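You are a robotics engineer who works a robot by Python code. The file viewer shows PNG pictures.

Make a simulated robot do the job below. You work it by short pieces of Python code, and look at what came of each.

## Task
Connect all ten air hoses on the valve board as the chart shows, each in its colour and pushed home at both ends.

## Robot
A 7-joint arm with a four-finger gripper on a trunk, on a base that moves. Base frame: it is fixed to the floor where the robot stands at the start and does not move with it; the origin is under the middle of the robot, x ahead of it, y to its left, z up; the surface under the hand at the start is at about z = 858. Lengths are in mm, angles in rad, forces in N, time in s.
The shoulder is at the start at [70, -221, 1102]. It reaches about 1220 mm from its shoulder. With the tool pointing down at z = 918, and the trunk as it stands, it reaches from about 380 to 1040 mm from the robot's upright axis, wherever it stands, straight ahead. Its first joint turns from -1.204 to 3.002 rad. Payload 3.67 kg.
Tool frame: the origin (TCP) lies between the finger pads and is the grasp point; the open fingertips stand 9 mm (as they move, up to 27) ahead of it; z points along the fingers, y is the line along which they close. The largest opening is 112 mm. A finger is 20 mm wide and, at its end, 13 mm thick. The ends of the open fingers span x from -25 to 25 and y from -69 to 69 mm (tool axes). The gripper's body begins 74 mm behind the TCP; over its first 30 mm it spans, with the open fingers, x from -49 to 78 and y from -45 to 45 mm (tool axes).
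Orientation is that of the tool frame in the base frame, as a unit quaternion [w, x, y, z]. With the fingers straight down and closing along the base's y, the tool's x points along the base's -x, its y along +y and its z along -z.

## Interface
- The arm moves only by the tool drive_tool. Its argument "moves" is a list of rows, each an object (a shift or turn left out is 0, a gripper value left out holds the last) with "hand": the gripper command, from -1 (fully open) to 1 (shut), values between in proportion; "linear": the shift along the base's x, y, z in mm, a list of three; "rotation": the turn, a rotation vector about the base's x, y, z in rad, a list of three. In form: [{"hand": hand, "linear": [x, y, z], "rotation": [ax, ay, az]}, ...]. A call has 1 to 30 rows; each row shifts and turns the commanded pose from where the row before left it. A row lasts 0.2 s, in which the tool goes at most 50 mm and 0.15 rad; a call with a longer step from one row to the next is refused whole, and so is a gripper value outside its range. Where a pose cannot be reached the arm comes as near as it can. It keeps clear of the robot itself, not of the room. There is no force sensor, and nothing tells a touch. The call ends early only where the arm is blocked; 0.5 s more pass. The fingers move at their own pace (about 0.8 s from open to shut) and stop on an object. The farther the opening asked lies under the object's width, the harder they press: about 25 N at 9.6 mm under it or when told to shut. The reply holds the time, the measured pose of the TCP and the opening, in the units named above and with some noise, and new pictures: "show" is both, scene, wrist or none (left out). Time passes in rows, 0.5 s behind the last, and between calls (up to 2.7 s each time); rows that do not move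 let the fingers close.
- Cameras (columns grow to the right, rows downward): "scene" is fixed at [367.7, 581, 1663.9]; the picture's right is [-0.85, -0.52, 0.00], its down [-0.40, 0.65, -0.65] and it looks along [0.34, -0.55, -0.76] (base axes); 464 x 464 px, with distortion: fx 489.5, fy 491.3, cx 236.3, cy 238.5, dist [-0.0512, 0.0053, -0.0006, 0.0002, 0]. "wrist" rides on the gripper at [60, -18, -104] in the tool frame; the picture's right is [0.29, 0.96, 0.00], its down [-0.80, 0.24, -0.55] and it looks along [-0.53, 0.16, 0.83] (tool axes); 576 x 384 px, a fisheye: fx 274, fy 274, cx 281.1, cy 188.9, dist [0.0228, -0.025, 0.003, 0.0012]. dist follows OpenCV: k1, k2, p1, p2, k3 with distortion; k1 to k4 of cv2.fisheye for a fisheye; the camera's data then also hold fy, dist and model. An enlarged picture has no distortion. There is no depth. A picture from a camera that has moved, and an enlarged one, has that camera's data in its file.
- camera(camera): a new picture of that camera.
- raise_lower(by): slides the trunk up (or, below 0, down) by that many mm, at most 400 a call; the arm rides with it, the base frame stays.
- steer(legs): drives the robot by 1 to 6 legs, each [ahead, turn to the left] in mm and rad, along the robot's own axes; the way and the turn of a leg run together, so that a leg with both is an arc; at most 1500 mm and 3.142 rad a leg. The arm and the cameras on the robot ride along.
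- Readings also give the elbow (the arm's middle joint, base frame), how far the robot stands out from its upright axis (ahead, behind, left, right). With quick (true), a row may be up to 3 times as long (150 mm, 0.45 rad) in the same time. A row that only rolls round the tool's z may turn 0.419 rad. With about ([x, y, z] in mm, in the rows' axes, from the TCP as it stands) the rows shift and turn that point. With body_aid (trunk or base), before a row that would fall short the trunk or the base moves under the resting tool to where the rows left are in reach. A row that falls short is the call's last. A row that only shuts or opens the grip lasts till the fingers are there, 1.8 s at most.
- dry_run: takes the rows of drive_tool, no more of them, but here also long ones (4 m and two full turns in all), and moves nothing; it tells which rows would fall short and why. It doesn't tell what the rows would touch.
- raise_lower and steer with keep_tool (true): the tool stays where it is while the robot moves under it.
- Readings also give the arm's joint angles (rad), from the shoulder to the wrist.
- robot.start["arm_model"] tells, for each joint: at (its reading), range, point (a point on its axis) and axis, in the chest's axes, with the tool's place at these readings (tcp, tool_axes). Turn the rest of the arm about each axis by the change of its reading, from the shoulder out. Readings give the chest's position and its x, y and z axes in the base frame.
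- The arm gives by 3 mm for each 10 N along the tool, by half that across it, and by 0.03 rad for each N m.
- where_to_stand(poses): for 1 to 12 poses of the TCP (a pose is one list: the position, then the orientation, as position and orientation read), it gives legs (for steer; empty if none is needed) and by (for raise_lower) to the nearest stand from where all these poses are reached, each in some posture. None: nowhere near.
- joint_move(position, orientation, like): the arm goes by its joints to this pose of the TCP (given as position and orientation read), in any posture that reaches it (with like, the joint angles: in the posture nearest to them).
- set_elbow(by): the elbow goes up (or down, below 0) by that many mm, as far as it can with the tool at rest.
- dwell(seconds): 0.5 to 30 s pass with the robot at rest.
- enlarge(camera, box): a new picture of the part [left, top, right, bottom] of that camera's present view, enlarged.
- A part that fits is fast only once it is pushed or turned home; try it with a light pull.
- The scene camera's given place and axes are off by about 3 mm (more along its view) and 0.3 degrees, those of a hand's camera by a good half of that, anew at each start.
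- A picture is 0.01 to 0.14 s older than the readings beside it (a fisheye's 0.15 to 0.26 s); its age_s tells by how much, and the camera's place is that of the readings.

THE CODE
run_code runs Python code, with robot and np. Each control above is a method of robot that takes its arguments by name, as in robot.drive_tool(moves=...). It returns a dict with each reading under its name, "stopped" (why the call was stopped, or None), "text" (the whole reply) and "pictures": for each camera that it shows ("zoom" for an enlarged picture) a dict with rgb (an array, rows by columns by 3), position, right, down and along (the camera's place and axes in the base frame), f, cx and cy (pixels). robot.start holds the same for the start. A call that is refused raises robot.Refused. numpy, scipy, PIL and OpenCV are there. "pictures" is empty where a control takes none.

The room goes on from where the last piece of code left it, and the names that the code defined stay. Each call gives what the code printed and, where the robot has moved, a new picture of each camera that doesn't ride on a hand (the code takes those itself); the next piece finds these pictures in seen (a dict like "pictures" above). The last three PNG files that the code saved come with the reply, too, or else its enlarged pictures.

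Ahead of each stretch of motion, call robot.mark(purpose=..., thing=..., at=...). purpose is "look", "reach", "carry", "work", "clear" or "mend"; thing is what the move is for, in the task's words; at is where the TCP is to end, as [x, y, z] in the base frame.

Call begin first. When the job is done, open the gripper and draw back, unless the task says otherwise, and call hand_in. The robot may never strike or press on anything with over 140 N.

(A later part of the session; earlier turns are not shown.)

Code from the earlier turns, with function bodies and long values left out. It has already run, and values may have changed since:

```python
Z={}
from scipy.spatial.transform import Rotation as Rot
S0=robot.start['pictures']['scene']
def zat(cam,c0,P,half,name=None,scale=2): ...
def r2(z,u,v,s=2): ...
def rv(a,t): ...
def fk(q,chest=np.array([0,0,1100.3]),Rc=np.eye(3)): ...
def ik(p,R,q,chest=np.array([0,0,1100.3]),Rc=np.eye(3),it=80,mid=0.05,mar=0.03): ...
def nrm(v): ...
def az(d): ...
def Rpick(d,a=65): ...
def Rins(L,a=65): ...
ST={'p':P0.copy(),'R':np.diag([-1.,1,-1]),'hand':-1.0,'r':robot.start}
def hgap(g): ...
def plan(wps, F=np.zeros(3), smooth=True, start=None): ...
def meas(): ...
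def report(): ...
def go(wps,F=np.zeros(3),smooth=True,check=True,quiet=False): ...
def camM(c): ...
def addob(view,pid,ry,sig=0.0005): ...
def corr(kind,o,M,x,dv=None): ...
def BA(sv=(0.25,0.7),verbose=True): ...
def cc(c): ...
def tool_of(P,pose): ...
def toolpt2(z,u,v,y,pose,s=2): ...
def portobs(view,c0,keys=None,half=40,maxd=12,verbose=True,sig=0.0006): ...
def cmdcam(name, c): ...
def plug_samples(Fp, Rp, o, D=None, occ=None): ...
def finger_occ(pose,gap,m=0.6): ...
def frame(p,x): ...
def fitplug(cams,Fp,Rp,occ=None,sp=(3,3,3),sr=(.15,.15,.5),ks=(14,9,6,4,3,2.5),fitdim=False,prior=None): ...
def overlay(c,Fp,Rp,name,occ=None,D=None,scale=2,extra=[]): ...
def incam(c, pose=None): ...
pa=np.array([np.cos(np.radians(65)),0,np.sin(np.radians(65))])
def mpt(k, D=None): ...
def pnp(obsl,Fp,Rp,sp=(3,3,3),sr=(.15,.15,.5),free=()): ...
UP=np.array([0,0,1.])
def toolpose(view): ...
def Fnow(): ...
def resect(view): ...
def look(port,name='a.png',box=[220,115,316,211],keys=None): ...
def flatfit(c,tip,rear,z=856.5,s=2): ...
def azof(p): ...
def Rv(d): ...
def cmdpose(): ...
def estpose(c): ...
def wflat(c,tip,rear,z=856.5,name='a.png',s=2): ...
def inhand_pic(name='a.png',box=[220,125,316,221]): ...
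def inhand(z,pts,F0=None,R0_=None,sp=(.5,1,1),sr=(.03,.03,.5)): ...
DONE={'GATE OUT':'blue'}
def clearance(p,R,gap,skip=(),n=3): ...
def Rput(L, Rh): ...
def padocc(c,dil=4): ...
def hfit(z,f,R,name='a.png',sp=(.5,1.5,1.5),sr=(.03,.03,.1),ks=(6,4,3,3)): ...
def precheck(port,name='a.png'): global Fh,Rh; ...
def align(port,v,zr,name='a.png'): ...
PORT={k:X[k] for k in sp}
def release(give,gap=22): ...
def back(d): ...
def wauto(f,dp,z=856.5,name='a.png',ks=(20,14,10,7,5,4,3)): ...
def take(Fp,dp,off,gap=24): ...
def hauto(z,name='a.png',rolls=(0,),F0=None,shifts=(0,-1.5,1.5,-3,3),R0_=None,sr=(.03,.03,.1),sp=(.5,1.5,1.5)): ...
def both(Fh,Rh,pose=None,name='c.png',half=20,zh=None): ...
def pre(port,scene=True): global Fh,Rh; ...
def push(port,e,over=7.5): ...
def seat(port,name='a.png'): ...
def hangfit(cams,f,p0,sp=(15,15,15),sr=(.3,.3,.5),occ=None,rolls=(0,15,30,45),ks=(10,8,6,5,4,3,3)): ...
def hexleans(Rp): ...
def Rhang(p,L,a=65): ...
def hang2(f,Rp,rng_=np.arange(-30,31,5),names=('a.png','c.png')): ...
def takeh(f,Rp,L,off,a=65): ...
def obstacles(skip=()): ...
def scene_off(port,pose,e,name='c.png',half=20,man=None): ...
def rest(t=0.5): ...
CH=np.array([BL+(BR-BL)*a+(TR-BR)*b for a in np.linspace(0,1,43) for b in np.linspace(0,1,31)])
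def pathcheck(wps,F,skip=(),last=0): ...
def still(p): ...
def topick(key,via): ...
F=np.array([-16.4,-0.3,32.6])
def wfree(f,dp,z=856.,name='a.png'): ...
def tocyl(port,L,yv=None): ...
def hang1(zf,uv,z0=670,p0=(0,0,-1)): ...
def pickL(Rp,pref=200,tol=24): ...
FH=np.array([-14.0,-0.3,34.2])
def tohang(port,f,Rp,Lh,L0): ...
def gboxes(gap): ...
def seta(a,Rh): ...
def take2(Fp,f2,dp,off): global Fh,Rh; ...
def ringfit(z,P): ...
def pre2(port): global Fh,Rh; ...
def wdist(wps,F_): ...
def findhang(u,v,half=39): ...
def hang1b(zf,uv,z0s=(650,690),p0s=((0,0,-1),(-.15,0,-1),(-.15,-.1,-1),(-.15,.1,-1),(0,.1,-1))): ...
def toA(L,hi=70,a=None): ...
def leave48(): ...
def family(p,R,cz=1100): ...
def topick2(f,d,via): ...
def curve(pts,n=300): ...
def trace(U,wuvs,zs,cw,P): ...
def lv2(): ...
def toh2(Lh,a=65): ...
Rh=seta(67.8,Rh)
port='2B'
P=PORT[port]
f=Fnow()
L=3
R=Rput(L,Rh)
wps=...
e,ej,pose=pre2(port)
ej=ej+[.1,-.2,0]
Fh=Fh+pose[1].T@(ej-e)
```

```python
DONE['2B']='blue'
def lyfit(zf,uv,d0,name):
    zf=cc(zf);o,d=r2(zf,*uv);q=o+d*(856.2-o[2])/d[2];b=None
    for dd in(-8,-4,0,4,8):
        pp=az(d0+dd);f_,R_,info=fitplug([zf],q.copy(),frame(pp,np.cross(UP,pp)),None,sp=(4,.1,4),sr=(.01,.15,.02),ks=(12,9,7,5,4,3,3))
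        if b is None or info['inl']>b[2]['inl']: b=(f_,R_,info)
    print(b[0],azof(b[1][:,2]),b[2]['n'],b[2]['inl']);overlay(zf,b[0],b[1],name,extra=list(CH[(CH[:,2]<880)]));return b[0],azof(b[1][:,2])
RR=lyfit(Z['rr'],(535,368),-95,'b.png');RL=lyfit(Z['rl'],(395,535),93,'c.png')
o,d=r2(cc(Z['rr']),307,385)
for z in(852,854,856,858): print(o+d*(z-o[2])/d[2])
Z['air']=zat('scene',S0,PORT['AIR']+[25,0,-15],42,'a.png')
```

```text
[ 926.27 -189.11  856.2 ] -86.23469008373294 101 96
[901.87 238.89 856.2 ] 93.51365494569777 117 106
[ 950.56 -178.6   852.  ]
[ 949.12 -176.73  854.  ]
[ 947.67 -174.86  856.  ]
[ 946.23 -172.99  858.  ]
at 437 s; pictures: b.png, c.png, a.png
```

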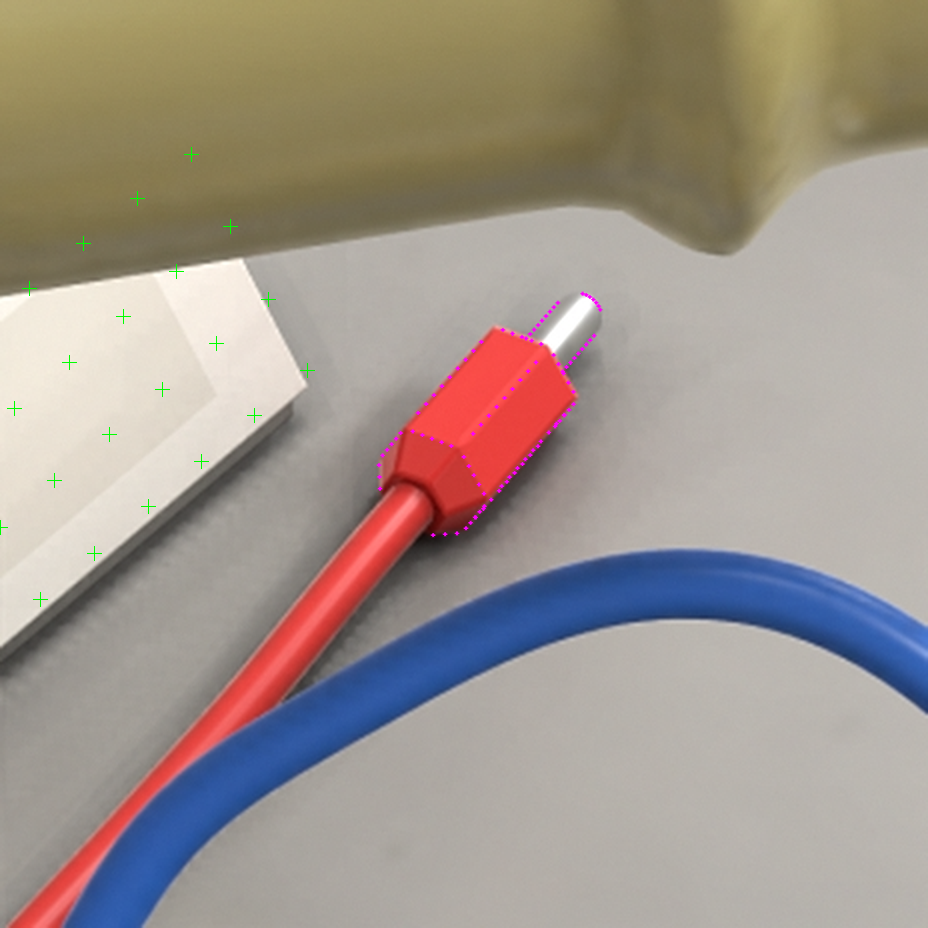

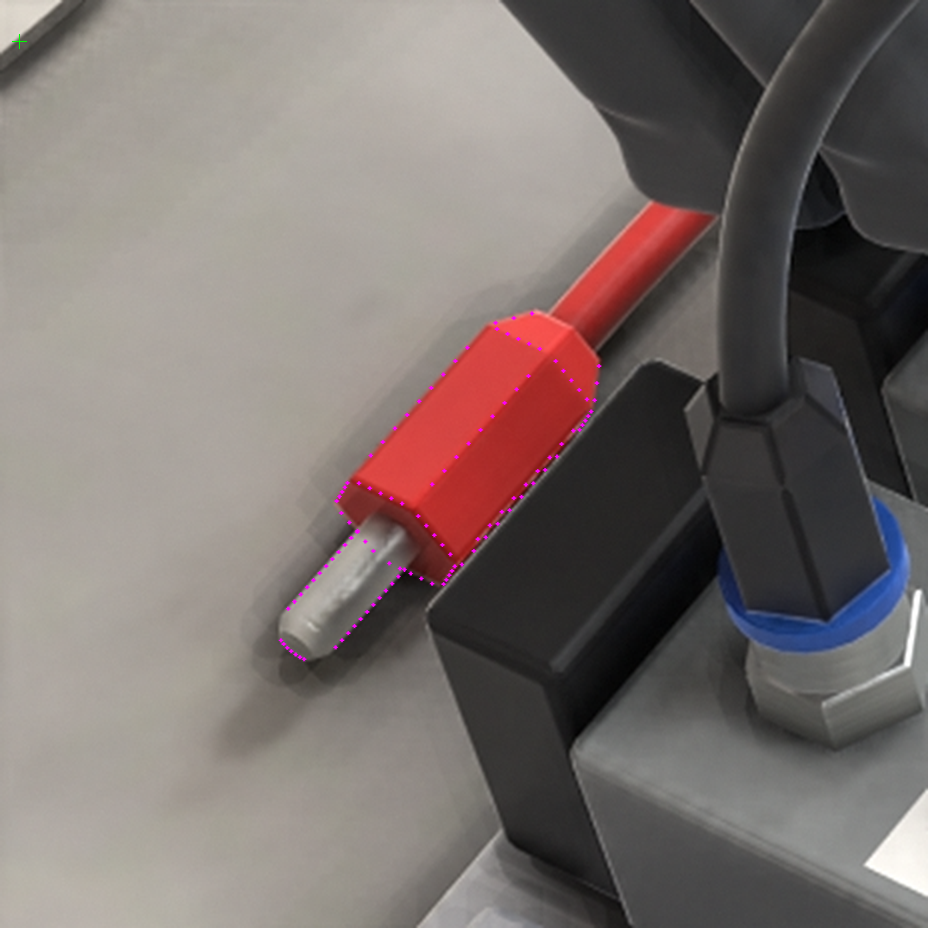

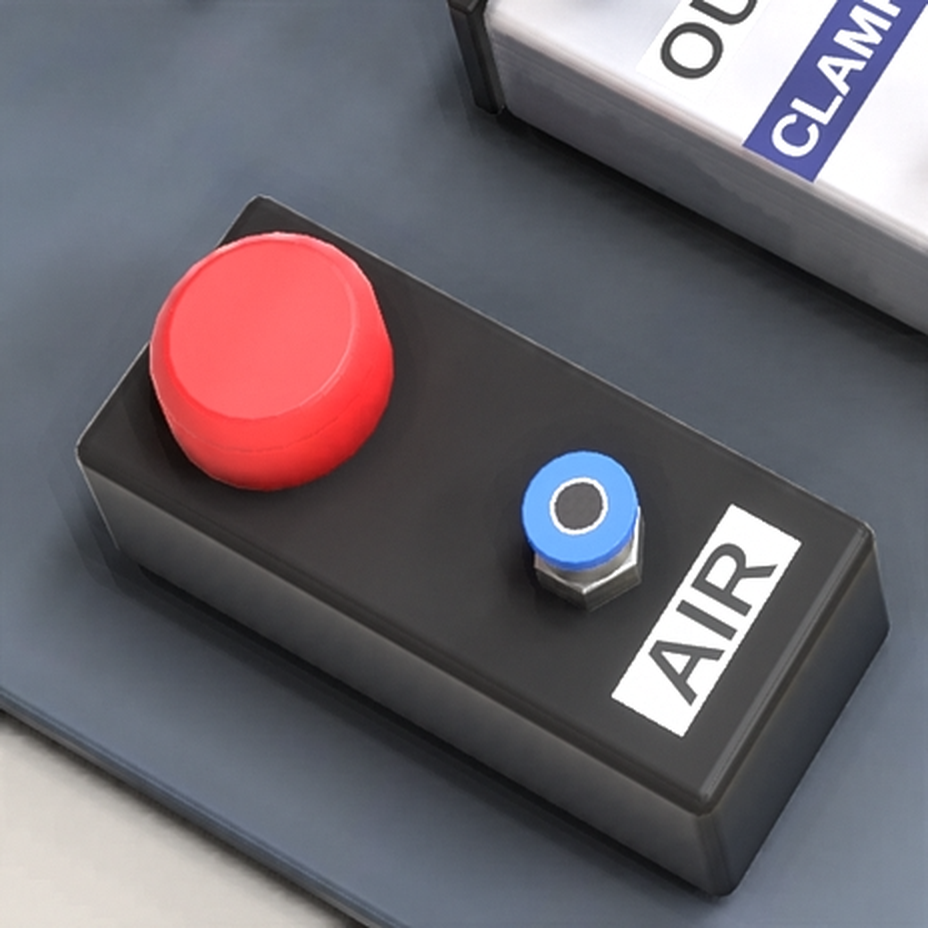

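```python
u_=az(86.2);n_=az(-3.8)
CH2=np.array([np.array([949.8,-178,853])+u_*s+(n_*0.603+UP)*h for s in np.arange(0,420,3) for h in np.arange(0,255,3)])
def chartclear(p,R,gap):
    Q=(CH2-p)@R;res={}
    for b,lo,hi in gboxes(gap):
        d=np.linalg.norm(np.maximum(0,np.maximum(lo-Q,Q-hi)),axis=1).min();res[b]=round(min(res.get(b,999),float(d)),1)
    return res
fr=np.r_[RR[0][:2],856.]
for a,Fr in((65,F),(60,np.array([-15.6,-.3,32.6])),(57,np.array([-15.,-.3,32.6]))):
    for d in(-86,-81,-78):
        for sx in(0,-3):
            R=Rpick(d,a);p=fr+[sx,0,0]-R@Fr;print(a,d,sx,chartclear(p,R,23))
# height of the AIR block's top
za=cc(Z['air']);o,d=r2(za,589,578);print([(z,np.round((o+d*(z-o[2])/d[2]-PORT['AIR'])[:2],1)) for z in(894,897,900,903)])
for uv in((78,450),(262,197),(870,525),(705,808)):
    o,d=r2(za,*uv);print(o+d*(899-o[2])/d[2]-PORT['AIR'])
o,d=r2(za,263,328);print([(z,np.round((o+d*(z-o[2])/d[2]-PORT['AIR'])[:2],1)) for z in(915,920,925,930)])
```

```text
65 -86 0 {'tip': 0.1, 'knuckle': 3.3, 'prox': 6.2, 'body': 4.4, 'cam': 50.4, 'wrist': 17.6}
65 -86 -3 {'tip': 3.0, 'knuckle': 6.0, 'prox': 8.7, 'body': 6.5, 'cam': 53.0, 'wrist': 20.2}
65 -81 0 {'tip': 1.0, 'knuckle': 7.1, 'prox': 11.2, 'body': 12.7, 'cam': 57.1, 'wrist': 31.7}
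65 -81 -3 {'tip': 3.9, 'knuckle': 9.7, 'prox': 13.6, 'body': 15.3, 'cam': 59.6, 'wrist': 34.2}
65 -78 0 {'tip': 1.9, 'knuckle': 9.3, 'prox': 14.1, 'body': 18.0, 'cam': 61.2, 'wrist': 40.1}
65 -78 -3 {'tip': 4.7, 'knuckle': 11.9, 'prox': 16.8, 'body': 20.6, 'cam': 63.7, 'wrist': 42.7}
60 -86 0 {'tip': 0.1, 'knuckle': 5.1, 'prox': 8.4, 'body': 8.5, 'cam': 52.5, 'wrist': 24.8}
60 -86 -3 {'tip': 3.0, 'knuckle': 7.5, 'prox': 10.8, 'body': 11.0, 'cam': 55.1, 'wrist': 27.4}
60 -81 0 {'tip': 1.3, 'knuckle': 8.6, 'prox': 13.2, 'body': 17.0, 'cam': 58.5, 'wrist': 38.7}
60 -81 -3 {'tip': 4.0, 'knuckle': 11.2, 'prox': 15.7, 'body': 19.6, 'cam': 61.1, 'wrist': 41.2}
60 -78 0 {'tip': 1.9, 'knuckle': 10.9, 'prox': 16.2, 'body': 22.2, 'cam': 62.2, 'wrist': 47.0}
60 -78 -3 {'tip': 4.9, 'knuckle': 13.3, 'prox': 18.7, 'body': 24.8, 'cam': 64.8, 'wrist': 49.5}
57 -86 0 {'tip': 0.1, 'knuckle': 5.8, 'prox': 9.4, 'body': 11.0, 'cam': 53.5, 'wrist': 29.0}
57 -86 -3 {'tip': 3.0, 'knuckle': 8.5, 'prox': 12.1, 'body': 13.6, 'cam': 56.1, 'wrist': 31.6}
57 -81 0 {'tip': 1.4, 'knuckle': 9.5, 'prox': 14.3, 'body': 19.5, 'cam': 59.1, 'wrist': 42.6}
57 -81 -3 {'tip': 4.2, 'knuckle': 11.9, 'prox': 16.9, 'body': 22.0, 'cam': 61.7, 'wrist': 45.2}
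57 -78 0 {'tip': 1.9, 'knuckle': 11.6, 'prox': 17.2, 'body': 24.7, 'cam': 62.6, 'wrist': 50.8}
57 -78 -3 {'tip': 4.9, 'knuckle': 14.2, 'prox': 19.8, 'body': 27.2, 'cam': 65.1, 'wrist': 53.3}
[(894, array([-0.3,  2. ])), (897, array([-1.3,  2.7])), (900, array([-2.3,  3.5])), (903, array([-3.2,  4.2]))]
[ 74.03  27.39 -17.53]
[ 76.03 -18.02 -17.53]
[-32.34 -24.67 -17.53]
[-35.72  21.14 -17.53]
[(915, array([56.2,  2.5])), (920, array([54.1,  3.8])), (925, array([52.1,  5.1])), (930, array([50.1,  6.4]))]
at 437 s; pictures: none, as the robot has not moved
```

```python
Fsave=Fh.copy();Fh=F.copy();dr_=-82.5;P=PORT['2B']
def tored():
    return [(back(22),Rins(2,71),None,22),(P+[26,0,62],Rins(-2,77),None,25),([880,165,1040],Rins(-18,90),hgap(23)),([900,10,1030],Rins(-52,112)),([908,-120,955],Rins(-76,137)),(fr+[-9,8,45],Rpick(dr_,60),None,35),(fr+[-4,5,15],Rpick(dr_),None,20),still(fr+[-4,5,15])]
wps=tored();print(wdist(wps,F));pathcheck(wps+[(fr+[-2.5,0,0],None,None,7)],F,['2B'])
rows,Ps,Qs,Hs=plan(wps+[(fr+[-2.5,0,0],None,None,7)],F);print([min(chartclear(p,R,23).values()) for p,R in zip(Ps,Qs)])
q=np.array(ST['r']['joint angles'])
for p,R in list(zip(Ps,Qs))[1::2]:
    q,e1,e2=ik(p,R,q,mid=0.0);pts=fk(q)[2];print(np.round(q,2),round(e1,1),np.round(pts[3]),np.round(pts[5]))
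Fh=Fsave
```

```text
[968 968 966 965 964 963 961 951 939 927 912 897 883 871 860 851 844 840 838 838 841 845 851 858 864 868 870 870 870]
31 rows; [('solenoid', (0.0, 'tip', 1)), ('chart', (8.4, 'tip', 31)), ('4B plug', (8.4, 'wrist', 31)), ('1B plug', (15.9, 'tip', 2)), ('3B plug', (20.1, 'tip', 3))] ; every row is in reach
[79.7, 80.8, 85.1, 90.8, 97.0, 103.6, 111.5, 121.4, 132.7, 137.6, 134.6, 130.6, 127.0, 124.0, 121.5, 118.2, 111.8, 104.5, 97.4, 85.7, 73.1, 59.4, 45.3, 32.1, 21.2, 13.0, 11.0, 10.3, 7.9, 4.8, 3.3, 3.1]
[ 1.67 -0.14  1.43  0.67 -1.12 -1.83 -2.35] 0.0 [ 577. -112. 1148.] [ 935.  210. 1147.]
[ 1.7  -0.13  1.45  0.69 -1.15 -1.81 -2.33] 0.0 [ 577. -118. 1160.] [ 932.  208. 1171.]
[ 1.73 -0.12  1.47  0.7  -1.18 -1.79 -2.29] 0.0 [ 576. -123. 1179.] [ 929.  202. 1208.]
[ 1.78 -0.06  1.5   0.79 -1.24 -1.74 -2.15] 0.0 [ 576. -151. 1203.] [ 918.  185. 1250.]
[ 1.83  0.02  1.51  0.92 -1.33 -1.68 -1.92] 0.0 [ 574. -195. 1230.] [ 896.  158. 1290.]
[ 1.86  0.11  1.47  1.07 -1.42 -1.66 -1.69] 0.0 [ 570. -243. 1245.] [ 876.  127. 1291.]
[ 1.89  0.18  1.41  1.18 -1.49 -1.65 -1.47] 0.0 [ 563. -280. 1259.] [ 860.   98. 1283.]
[ 1.93  0.23  1.33  1.26 -1.56 -1.66 -1.27] 0.0 [ 555. -305. 1272.] [ 851.   75. 1269.]
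[ 1.95  0.23  1.2   1.3  -1.62 -1.7  -1.1 ] 0.0 [ 551. -307. 1281.] [ 850.   66. 1224.]
[ 1.97  0.21  1.05  1.31 -1.65 -1.74 -0.95] 0.0 [ 552. -297. 1284.] [ 858.   56. 1170.]
[ 1.96  0.17  0.92  1.28 -1.67 -1.77 -0.84] 0.0 [ 557. -279. 1275.] [ 873.   44. 1109.]
[ 1.92  0.12  0.8   1.23 -1.7  -1.8  -0.79] 0.0 [ 566. -258. 1255.] [ 888.   32. 1044.]
[ 1.88  0.08  0.74  1.2  -1.72 -1.8  -0.77] 0.0 [ 574. -237. 1233.] [892.  37. 998.]
[ 1.87  0.07  0.73  1.19 -1.72 -1.8  -0.77] 0.0 [ 575. -235. 1230.] [893.  37. 992.]
[ 1.86  0.08  0.73  1.19 -1.73 -1.8  -0.76] 0.0 [ 576. -236. 1224.] [894.  34. 983.]
[ 1.85  0.08  0.73  1.18 -1.74 -1.8  -0.76] 0.0 [ 577. -237. 1220.] [894.  32. 978.]
at 437 s; pictures: scene
```

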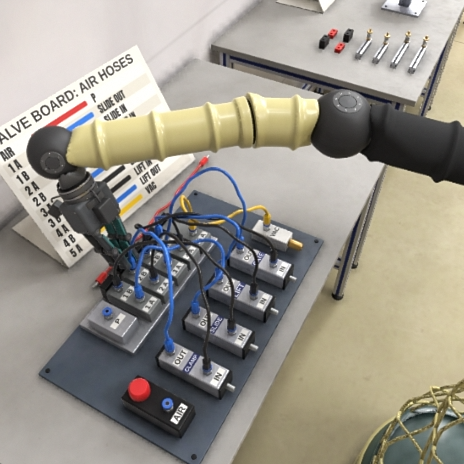

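```python
robot.mark(purpose='clear',thing='blue hose at 2B',at=(ST['p']+[26,0,62]).tolist())
release(8,22);Fh=F.copy();wps=tored()
robot.mark(purpose='reach',thing='red hose for AIR - P',at=(fr-Rpick(dr_)@F).tolist())
go(wps,F);Fp,dp,off,f2=wfree(fr,-86.2)
Z['rr']=zat('scene',S0,np.array([928,-165,870.]),35,'c.png')
```

```text
t 437.9 pos [855.1 204.7 945.6] err [ 2.92 -1.17  0.08] rot err mrad [ 1.47 -2.84 -3.7 ] gap 21.7 q [ 1.68 -0.14  1.41  0.67 -1.1  -1.83 -2.36] chest [0.8, -0.5, 1103.0] stop None
28 rows
t 443.7 pos [ 922.8 -164.   900.1] err [ 3.78 -2.27  0.46] rot err mrad [-2.87 -2.19  2.93] gap 21.7 q [ 1.92  0.01  0.61  1.18 -1.62 -1.73 -0.76] chest [0.8, -0.3, 1103.3] stop None
F [ 924.97 -186.55  855.91] vs [-1.3   2.56 -0.09] az -86.59108912621275 97 75 in tool [-29.65  -0.96  39.94] pose off [ 1.77 -1.4  -0.04]
free depth [ 924.98 -187.41  854.79] 74
at 444 s; pictures: scene, b.png, a.png, c.png
```

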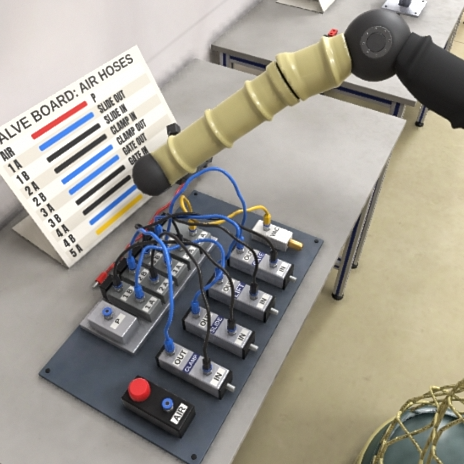

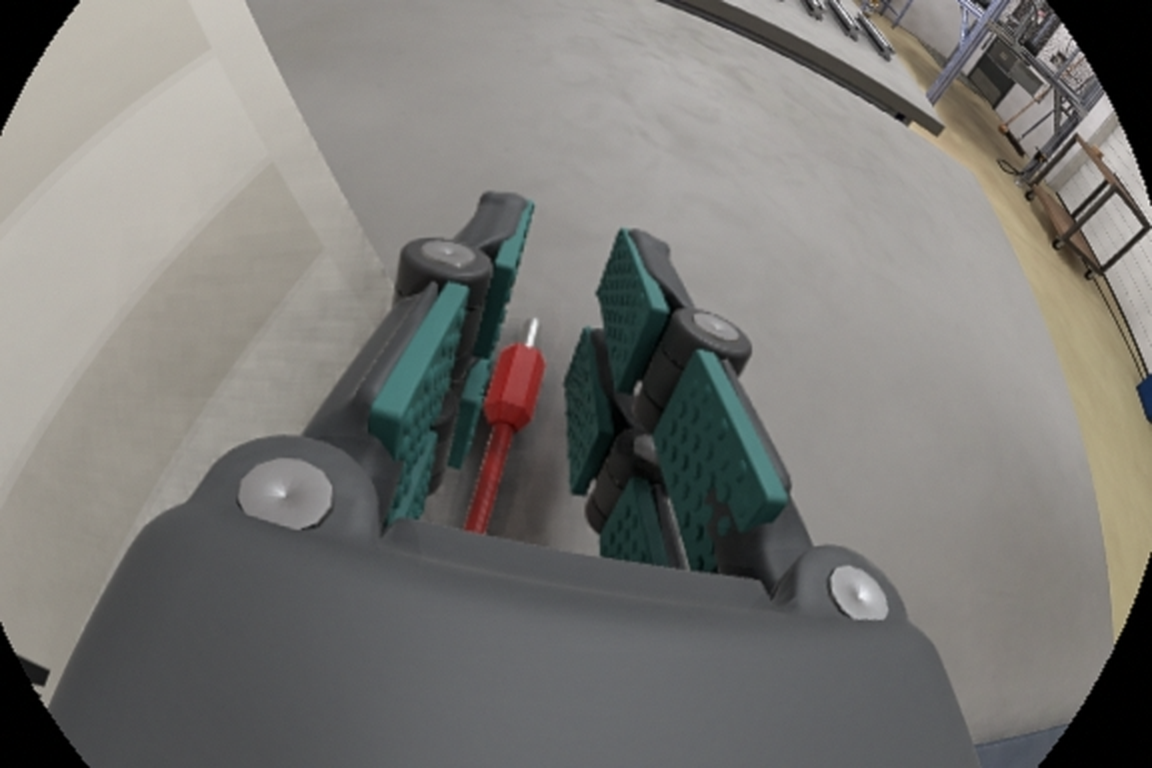

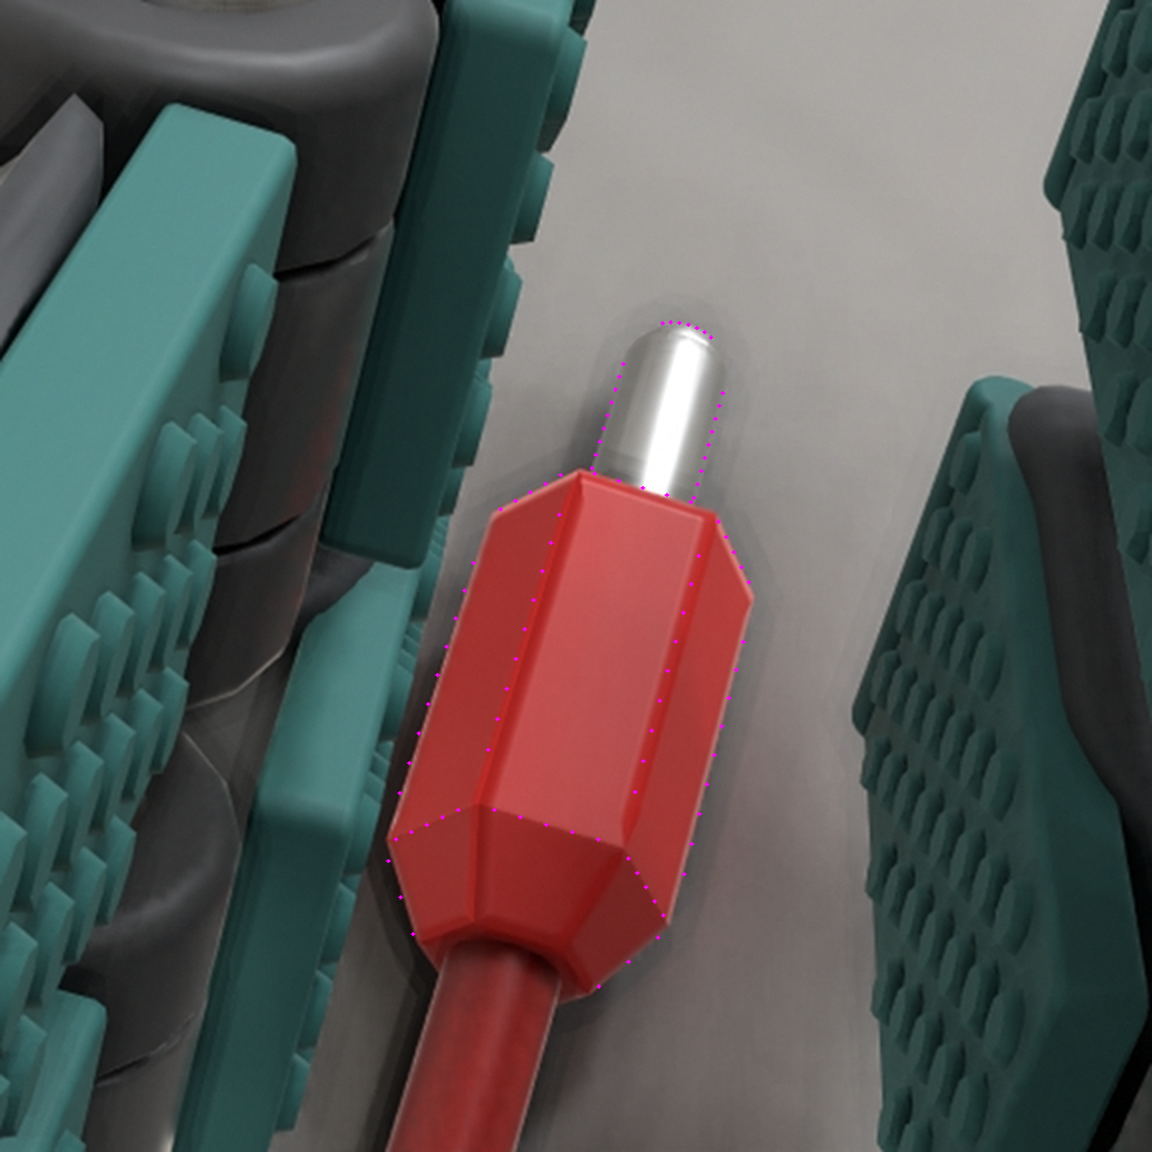

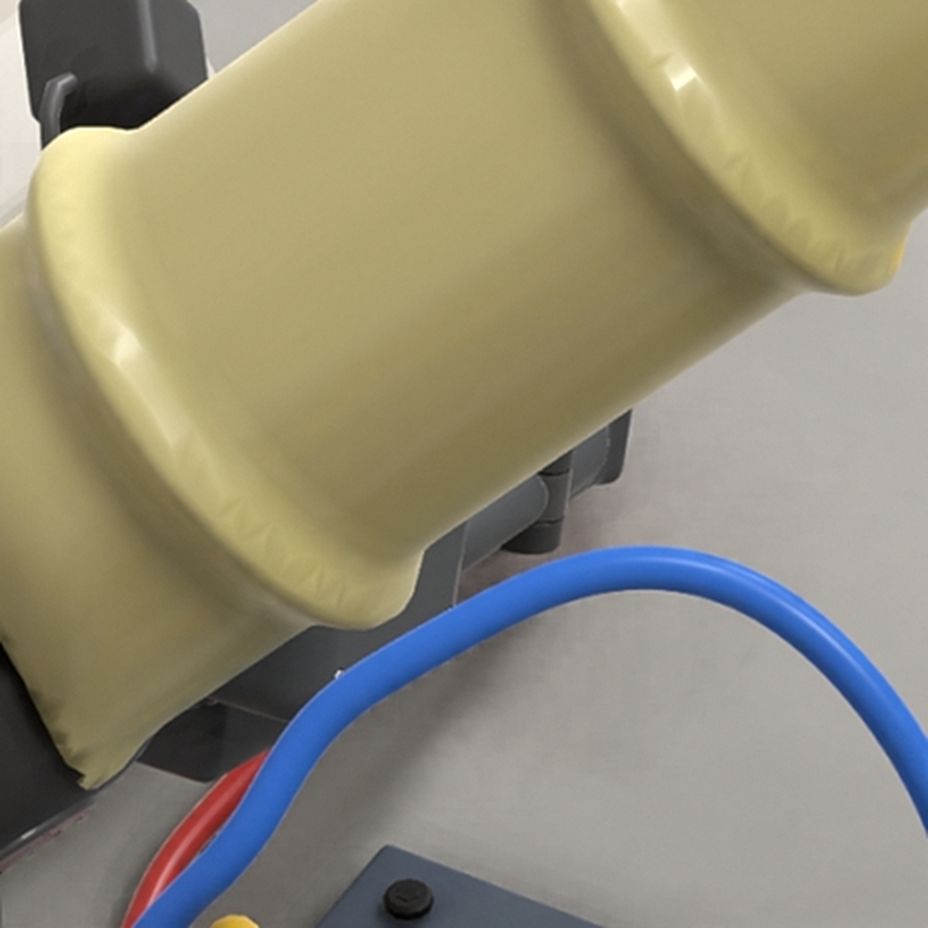

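```python
zh=take(Fp*.6+f2*.4+[-1.1,0,0],dr_,off,gap=22);f_,R_=hauto(zh,name='a.png')
o=zh['position'];d=nrm(f_-o);Fh=o+d*((F-o)@d+0.5);Rh=frame(pa,R_[:,0]);print(Fh)
port='AIR';P=PORT[port];f=Fnow()
for L in (50,58,64,70): R=Rput(L,Rh);print(L,clearance(P-R@Fh,R,23,[port]))
for L0 in(66,62,58):
    R=Rput(L0,Rh)
    wps=[(f+[-8,0,50],Rpick(dr_,58),None,30),([890,-250,1080],Rins(-62,108)),([800,-330,1185],Rins(-35,76)),([590,-130,1175],Rput(0,Rh)),([528,200,1160],Rput(15,Rh)),([530,385,1095],Rput(32,Rh)),([580,400,1005],Rput(L0-10,Rh)),(P+[-4,3,50],R,None,35),(P+UP*23,None,None,15),still(P+UP*23)]
    print(L0,end=' ');pathcheck(wps+[(P-UP*8,None,None,10)],Fh,[port])
```

```text
5 rows
t 444.8 pos [ 922.  -164.9  884.9] err [ 3.15 -1.79  0.76] rot err mrad [-3.58 -3.    1.82] gap 21.7 q [ 1.9   0.01  0.6   1.18 -1.62 -1.71 -0.75] chest [0.9, -0.5, 1103.3] stop None
t 445.4 pos [ 922.3 -165.2  884.8] err [ 3.45 -2.09  0.66] rot err mrad [-3.58 -3.    1.82] gap 15.2 q [ 1.9   0.01  0.6   1.18 -1.62 -1.71 -0.75] chest [0.7, -0.6, 1103.3] stop None
edge Fh [-16.22  -0.71  33.07] a 67.0 side 0.3 64 48 [0.06 0.32 0.28]
[-16.32  -0.69  33.26]
50 [(('tip', 'red knob'), 0.9), (('knuckle', 'red knob'), 14.8), (('prox', 'red knob'), 32.8)]
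58 [(('tip', 'red knob'), 6.1), (('knuckle', 'red knob'), 17.3), (('prox', 'red knob'), 35.0)]
64 [(('tip', 'red knob'), 9.4), (('knuckle', 'red knob'), 20.5), (('prox', 'red knob'), 37.7)]
70 [(('tip', 'red knob'), 12.2), (('knuckle', 'red knob'), 23.9), (('prox', 'red knob'), 40.8)]
66 49 rows; [('4B plug', (14.5, 'wrist', 1)), ('red knob', (14.5, 'tip', 49)), ('chart', (15.1, 'tip', 1))] ; would fall short: row 19, 20, 21, 22, 23, 24, 25 (row 19: joint 2, 6 at its end (1 is at the shoulder); short by 23.0 mm and 0.087 rad; no clear posture reaches the last pose from here; it does with the base 100.0 mm ahead and 0.0 to the left; it does with the tool turned by [0.244, 0.07, -0.07] rad about the base axes; with body_aid the robot looks for a place from which the rows are in reach)
62 49 rows; [('red knob', (12.3, 'tip', 45)), ('4B plug', (14.5, 'wrist', 1)), ('chart', (15.1, 'tip', 1))] ; would fall short: row 19, 20, 21, 22, 23, 24, 25 (row 19: joint 2, 6 at its end (1 is at the shoulder); short by 20.0 mm and 0.07 rad; no clear posture reaches the last pose from here; it does with the base 100.0 mm ahead and 0.0 to the left; it does with the tool turned by [0.244, 0.07, -0.07] rad about the base axes; with body_aid the robot looks for a place from which the rows are in reach)
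58 49 rows; [('red knob', (10.1, 'tip', 49)), ('4B plug', (14.5, 'wrist', 1)), ('chart', (15.1, 'tip', 1))] ; would fall short: row 19, 20, 21, 22, 23, 24, 25 (row 19: joint 2, 6 at its end (1 is at the shoulder); short by 10.0 mm and 0.035 rad; no clear posture reaches the last pose from here; it does with the base 100.0 mm ahead and 0.0 to the left; it does with the tool turned by [0.244, 0.052, -0.07] rad about the base axes; with body_aid the robot looks for a place from which the rows are in reach)
at 445 s; pictures: scene, a.png
```

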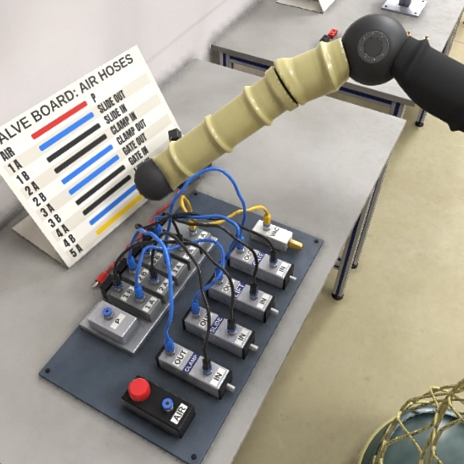

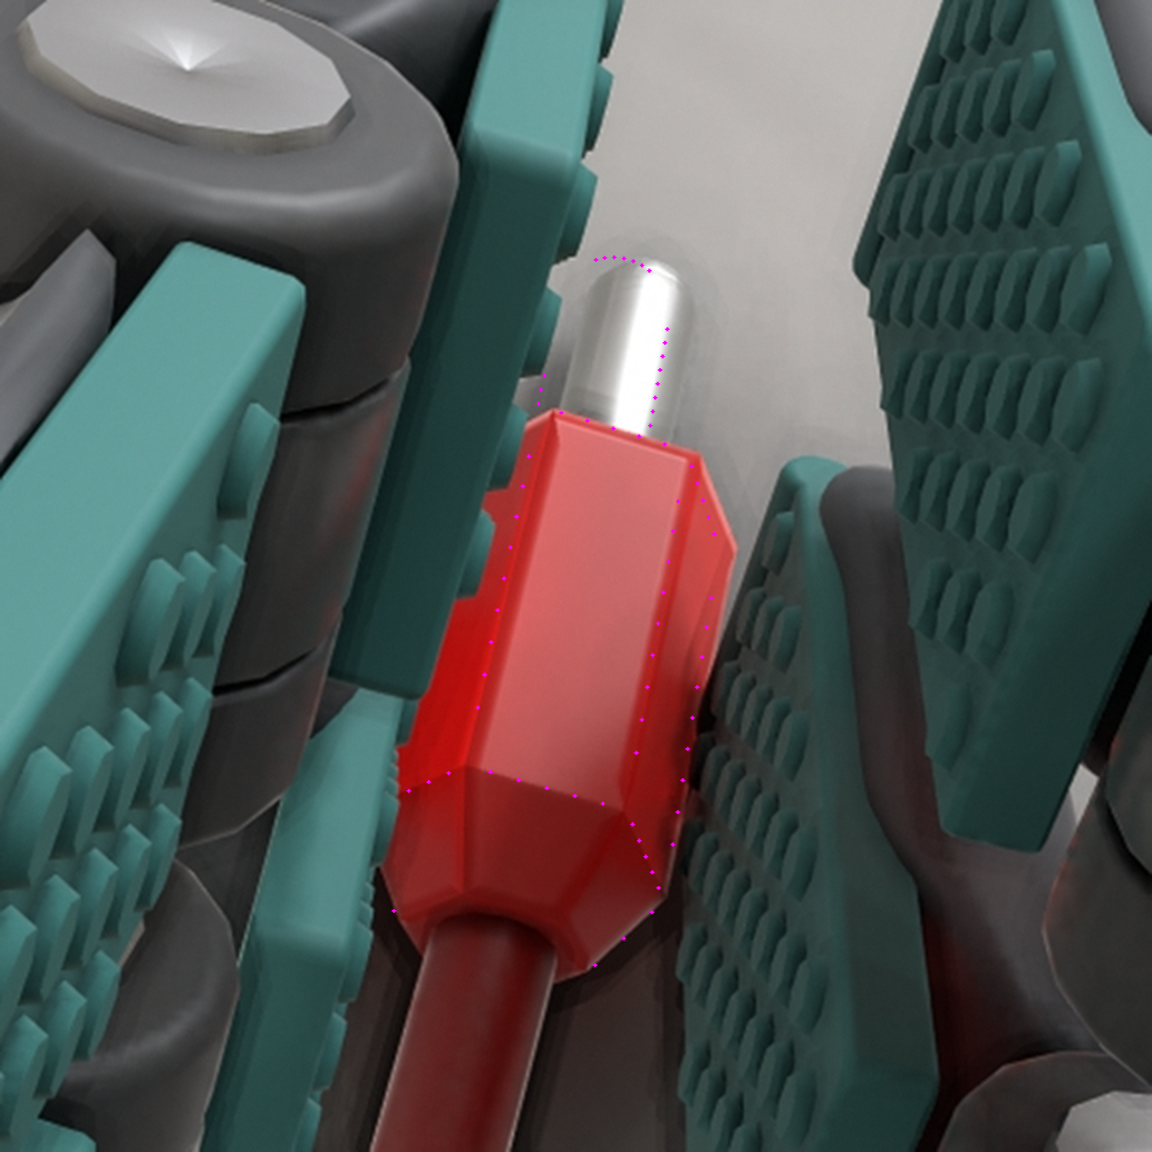

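```python
R0_=frame(nrm(pa+[0,.035,0]),Rh[:,0]);f_,R_=hfit(zh,np.array([-16.2,.2,32.8]),R0_,None,ks=(7,5,4,3,3),sr=(.015,.04,.1));overlay(zh,f_,R_,'a.png',padocc(zh))
def pq(Fp,R,F_): 
    x,y,z,w=Rot.from_matrix(R).as_quat();return list(map(float,Fp-R@F_))+[float(w),float(x),float(y),float(z)]
poses=[pq(P,Rins(64),F),pq(P+UP*55,Rins(64),F),pq(PORT['P'],Rins(0),FH),pq(np.array([470,330,650.]),Rins(200),FH)]
print(robot.where_to_stand(poses=poses)['text'])
```

```text
edge Fh [-16.43   0.24  33.21] a 65.4 side 1.8 72 53 [0.05 0.32 0.25]
legs: [[0.0, 0.785], [212.1, 0.0], [0.0, -0.785]]
by: 0.0
at 445 s; pictures: scene, a.png
```

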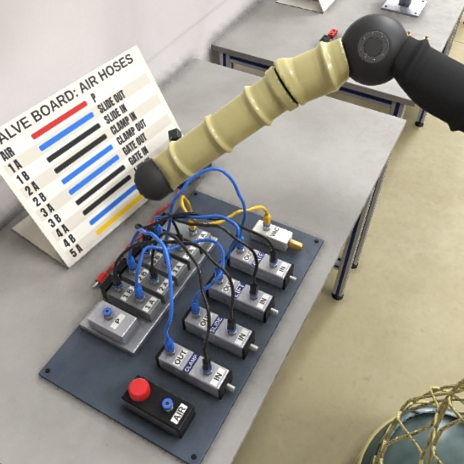

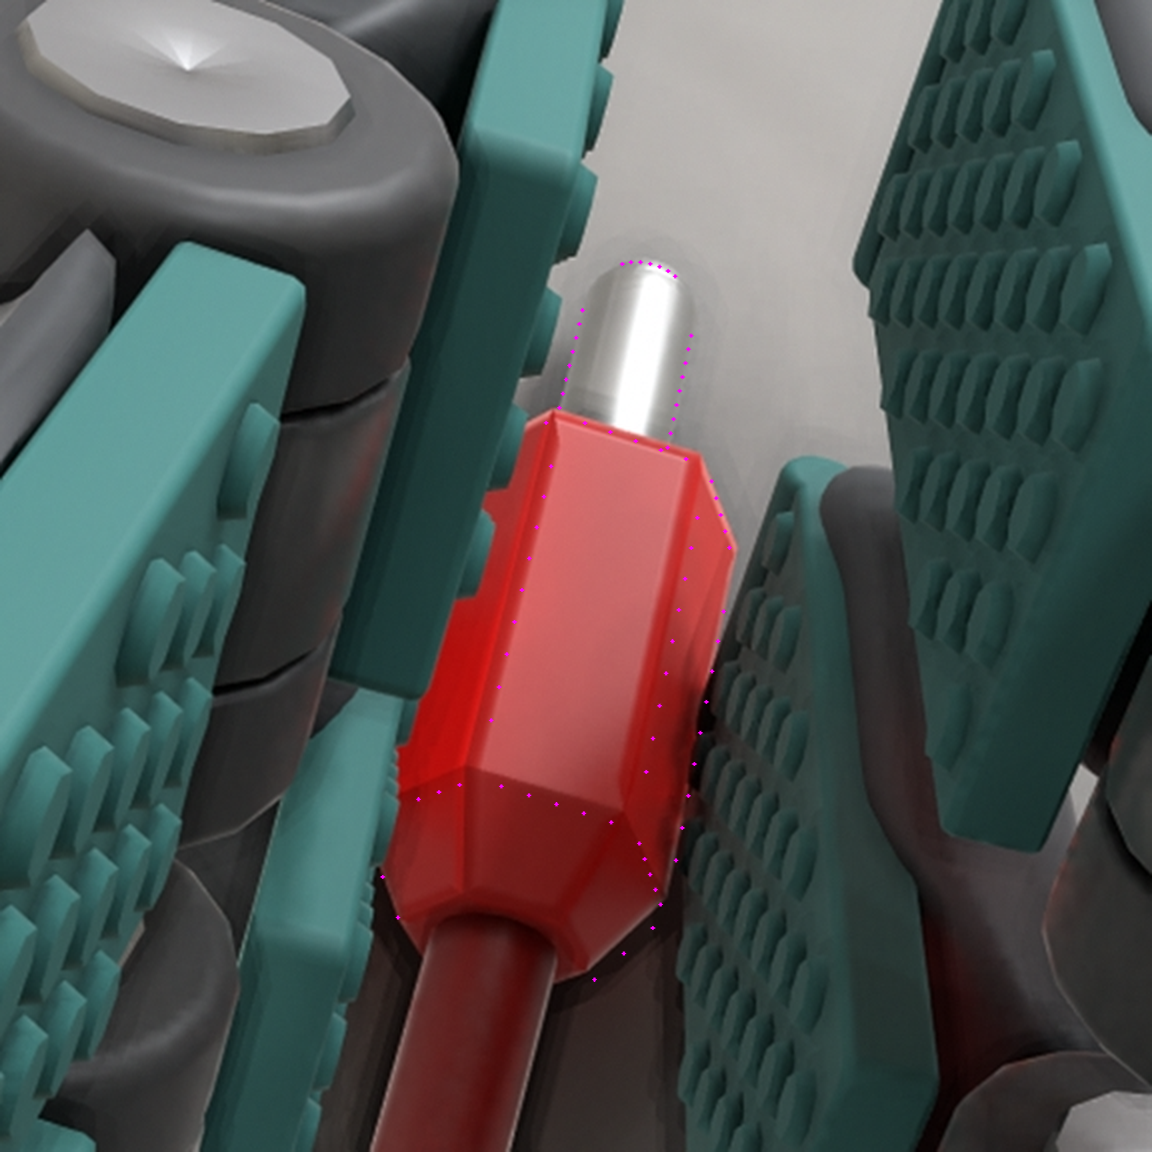

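```python
f_,R_=hfit(zh,f_+[0,0,.3],frame(nrm(np.array([np.cos(np.radians(66.5)),.03,np.sin(np.radians(66.5))])),Rh[:,0]),None,ks=(7,5,4,3,3),sr=(.05,.04,.1));overlay(zh,f_,R_,'a.png',padocc(zh))
for th in(0,.15,.25,.35):
    Rc=rv([0,0,1],th);print('turn',th)
    for nm_,Fp_,R,F_,q0 in(('AIR',P,Rins(62,66),F,[1.96,-.2,1.13,1.2,-.8,-1.7,-2.7]),('AIR+',P+[-30,15,90],Rins(55,66),F,[1.96,-.2,1.13,1.2,-.8,-1.7,-2.7]),('P',PORT['P'],Rins(0,68),FH,[1.7,-.2,1.3,.7,-1,-1.8,-2.2]),('hang',np.array([470,330,650.]),Rins(200),FH,[1.8,-.1,1,2,-2,-1.1,2.])):
        q,e1,e2=ik(Fp_-R@F_,R,q0,Rc=Rc);print('  ',nm_,np.round(q,2),round(e1,1),round(e2,3))
```

```text
edge Fh [-17.25   0.37  35.29] a 65.8 side 2.2 79 57 [0.06 0.33 0.28]
turn 0
   AIR [ 1.68 -0.37  1.51  0.93 -1.31 -1.95 -2.86] 41.8 0.051
   AIR+ [ 1.82 -0.37  1.52  0.92 -1.12 -1.97 -2.71] 52.1 0.065
   P [ 1.7  -0.37  1.25  0.41 -0.91 -1.82 -2.36] 0.0 0.0
   hang [ 1.55 -0.19  1.11  1.94 -2.2  -1.3   1.97] 0.0 0.0
turn 0.15
   AIR [ 1.81 -0.24  1.3   1.07 -1.07 -1.8  -2.81] 0.0 0.0
   AIR+ [ 1.97 -0.27  1.27  1.06 -0.86 -1.81 -2.71] 0.0 0.0
   P [ 1.75 -0.08  1.26  0.73 -0.9  -1.72 -2.21] 0.0 0.0
   hang [ 1.68 -0.12  1.01  2.   -2.16 -1.2   2.14] 0.0 0.0
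turn 0.25
   AIR [ 1.85 -0.12  1.24  1.16 -1.02 -1.75 -2.78] 0.0 0.0
   AIR+ [ 2.   -0.15  1.2   1.15 -0.81 -1.76 -2.69] 0.0 0.0
   P [ 1.76  0.08  1.26  0.88 -0.91 -1.68 -2.15] 0.0 0.0
   hang [ 1.72 -0.06  0.96  2.05 -2.15 -1.18  2.22] 0.0 0.0
turn 0.35
   AIR [ 1.88 -0.    1.19  1.25 -0.98 -1.71 -2.74] 0.0 0.0
   AIR+ [ 2.04 -0.04  1.13  1.24 -0.77 -1.72 -2.66] 0.0 0.0
   P [ 1.78  0.24  1.25  1.   -0.92 -1.65 -2.09] 0.0 0.0
   hang [ 1.75  0.01  0.92  2.09 -2.16 -1.17  2.29] 0.0 0.0
at 445 s; pictures: a.png
```

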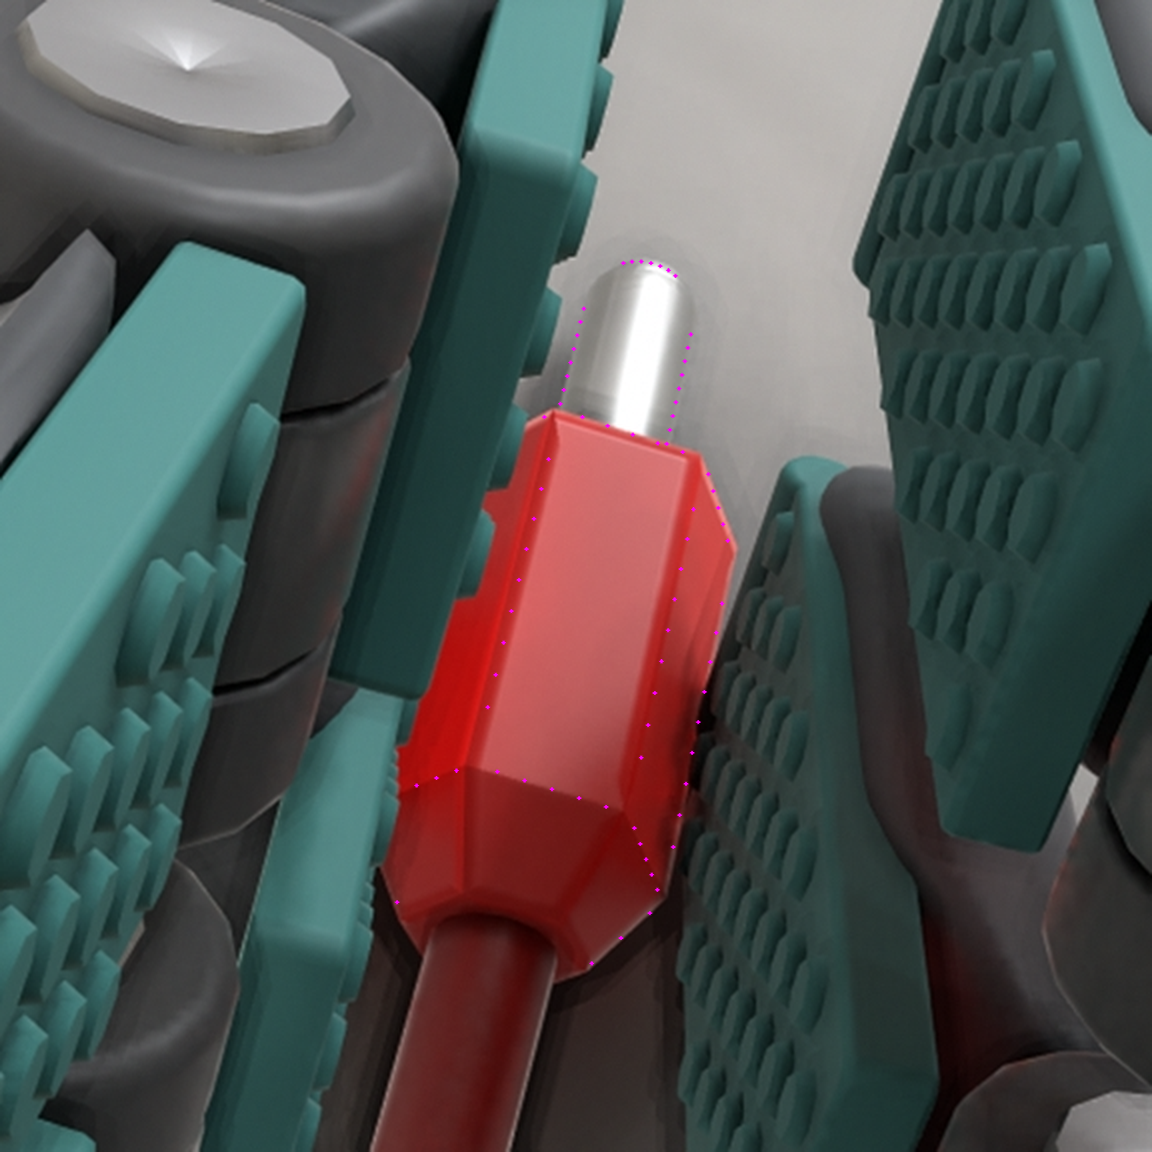

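```python
Fh=np.array([-16.7,.3,33.9]);Rh=frame(nrm(np.array([np.cos(np.radians(65.4)),np.radians(2.0),np.sin(np.radians(65.4))])),R_[:,0]);f=Fnow()
wps=[(f+[-8,0,50],Rpick(dr_,58),None,30),([890,-255,1080],Rins(-62,108)),([800,-335,1185],Rins(-35,76)),([600,-170,1178],Rput(-8,Rh)),([540,-40,1168],Rput(-2,Rh))]
pathcheck(wps,Fh,[port])
robot.mark(purpose='carry',thing='red hose to AIR',at=(P-Rput(62,Rh)@Fh).tolist())
go(wps,Fh)
b0=np.array(ST['r']['robot x, y, heading']);p0_,R0m=meas()
r=robot.steer(legs=[[0,0.28]]);ST['r']=r;print(r['text'])
b1=np.array(r['robot x, y, heading']);Rz=rv([0,0,1],b1[2]-b0[2])
ST['p']=Rz@(ST['p']-np.r_[b0[:2],0])+np.r_[b1[:2],0];ST['R']=Rz@ST['R'];report();print(Fnow())
```

```text
27 rows; [('4B plug', (14.5, 'wrist', 1)), ('chart', (15.1, 'tip', 1))] ; every row is in reach
27 rows
t 451.3 pos [ 571.2  -43.  1192.3] err [ 1.97 -0.98  0.43] rot err mrad [ 4.44 -7.04 -2.92] gap 15.2 q [ 2.29  0.57  1.24  1.8  -0.57 -1.67 -1.97] chest [0.8, -0.9, 1102.4] stop None
time: 453.2
position: [560.8, 119.2, 1193.0]
orientation: [0.006, 0.97, 0.119, -0.211]
finger_gap: 15.2
joint angles: [2.285, 0.569, 1.239, 1.796, -0.574, -1.667, -1.972]
elbow: [537.9, -334.2, 1393.7]
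trunk travel left (down, up): [-550.0, 290.0]
robot x, y, heading: [1.4, 1.4, 0.287]
stands out: [730.0, 280.0, 300.0, 561.0]
chest position: [1.1, -0.2, 1102.7]
chest axes: [[0.9595, 0.2817, -0.0001], [-0.2817, 0.9595, 0.0006], [0.0003, -0.0005, 1.0]]
t 453.2 pos [ 560.8  119.2 1193. ] err [ 1.71 -3.13  1.13] rot err mrad [ 4.91 -4.52 -2.49] gap 15.2 q [ 2.29  0.57  1.24  1.8  -0.57 -1.67 -1.97] chest [1.1, -0.2, 1102.7] stop None
[ 530.5   115.94 1168.  ]
at 453 s; pictures: scene
```

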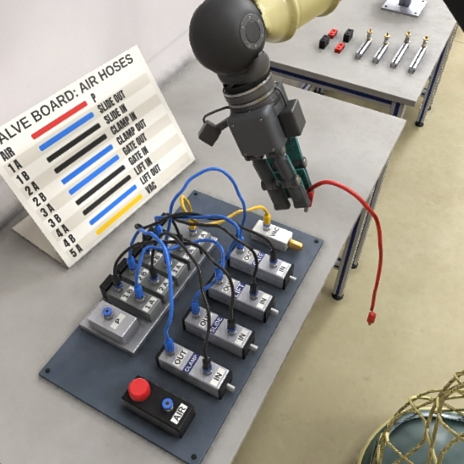

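```python
Rz=rv([0,0,1],-0.003);ST['p']=Rz@ST['p'];ST['R']=Rz@ST['R']
L0=63;R=Rput(L0,Rh)
wps=[([526,260,1145],Rput(24,Rh)),([535,395,1085],Rput(38,Rh)),([582,398,1005],Rput(L0-6,Rh)),(P+[-5,3,50],R,None,35),(P+[-1.5,1,23],None,None,15),still(P+[-1.5,1,23])]
pathcheck(wps+[(P-UP*8,None,None,10)],Fh,[port])
go(wps,Fh);e,ej,pose=pre2(port)
```

```text
23 rows; [('red knob', (12.8, 'tip', 23))] ; every row is in reach
19 rows
t 460.3 pos [626.6 406.7 964.6] err [ 0.73 -1.46  1.21] rot err mrad [7.09 1.37 0.85] gap 15.2 q [ 1.9  -0.09  1.2   1.18 -0.93 -1.74 -2.8 ] chest [0.7, -0.2, 1100.0] stop None
V52 ['P']
edge Fh [-17.5    0.57  36.23] a 64.1 side 1.9 79 59 [0.07 0.36 0.29]
edge Fh [-18.21   0.71  37.64] a 63.5 side 1.8 80 62 [0.06 0.31 0.24]
wrist depth vs prior 4.0
ring [ 2.56 -1.1 ] 49 [-0.07 -0.39]
tip-port [-0.67 -1.17  7.18]
off cmd [ 1.48 -1.22  0.59] axis [-0.01  0.01 -1.  ]
scene shift px [-10.   4.] score 12.1 vs 4.8 n 36 ring [ 7.87 17.93] 13 joint e [-0.41 -0.53  7.78] scene resid [ 0.02 -0.07  0.03]
at 462 s; pictures: scene, a.png, c.png
```

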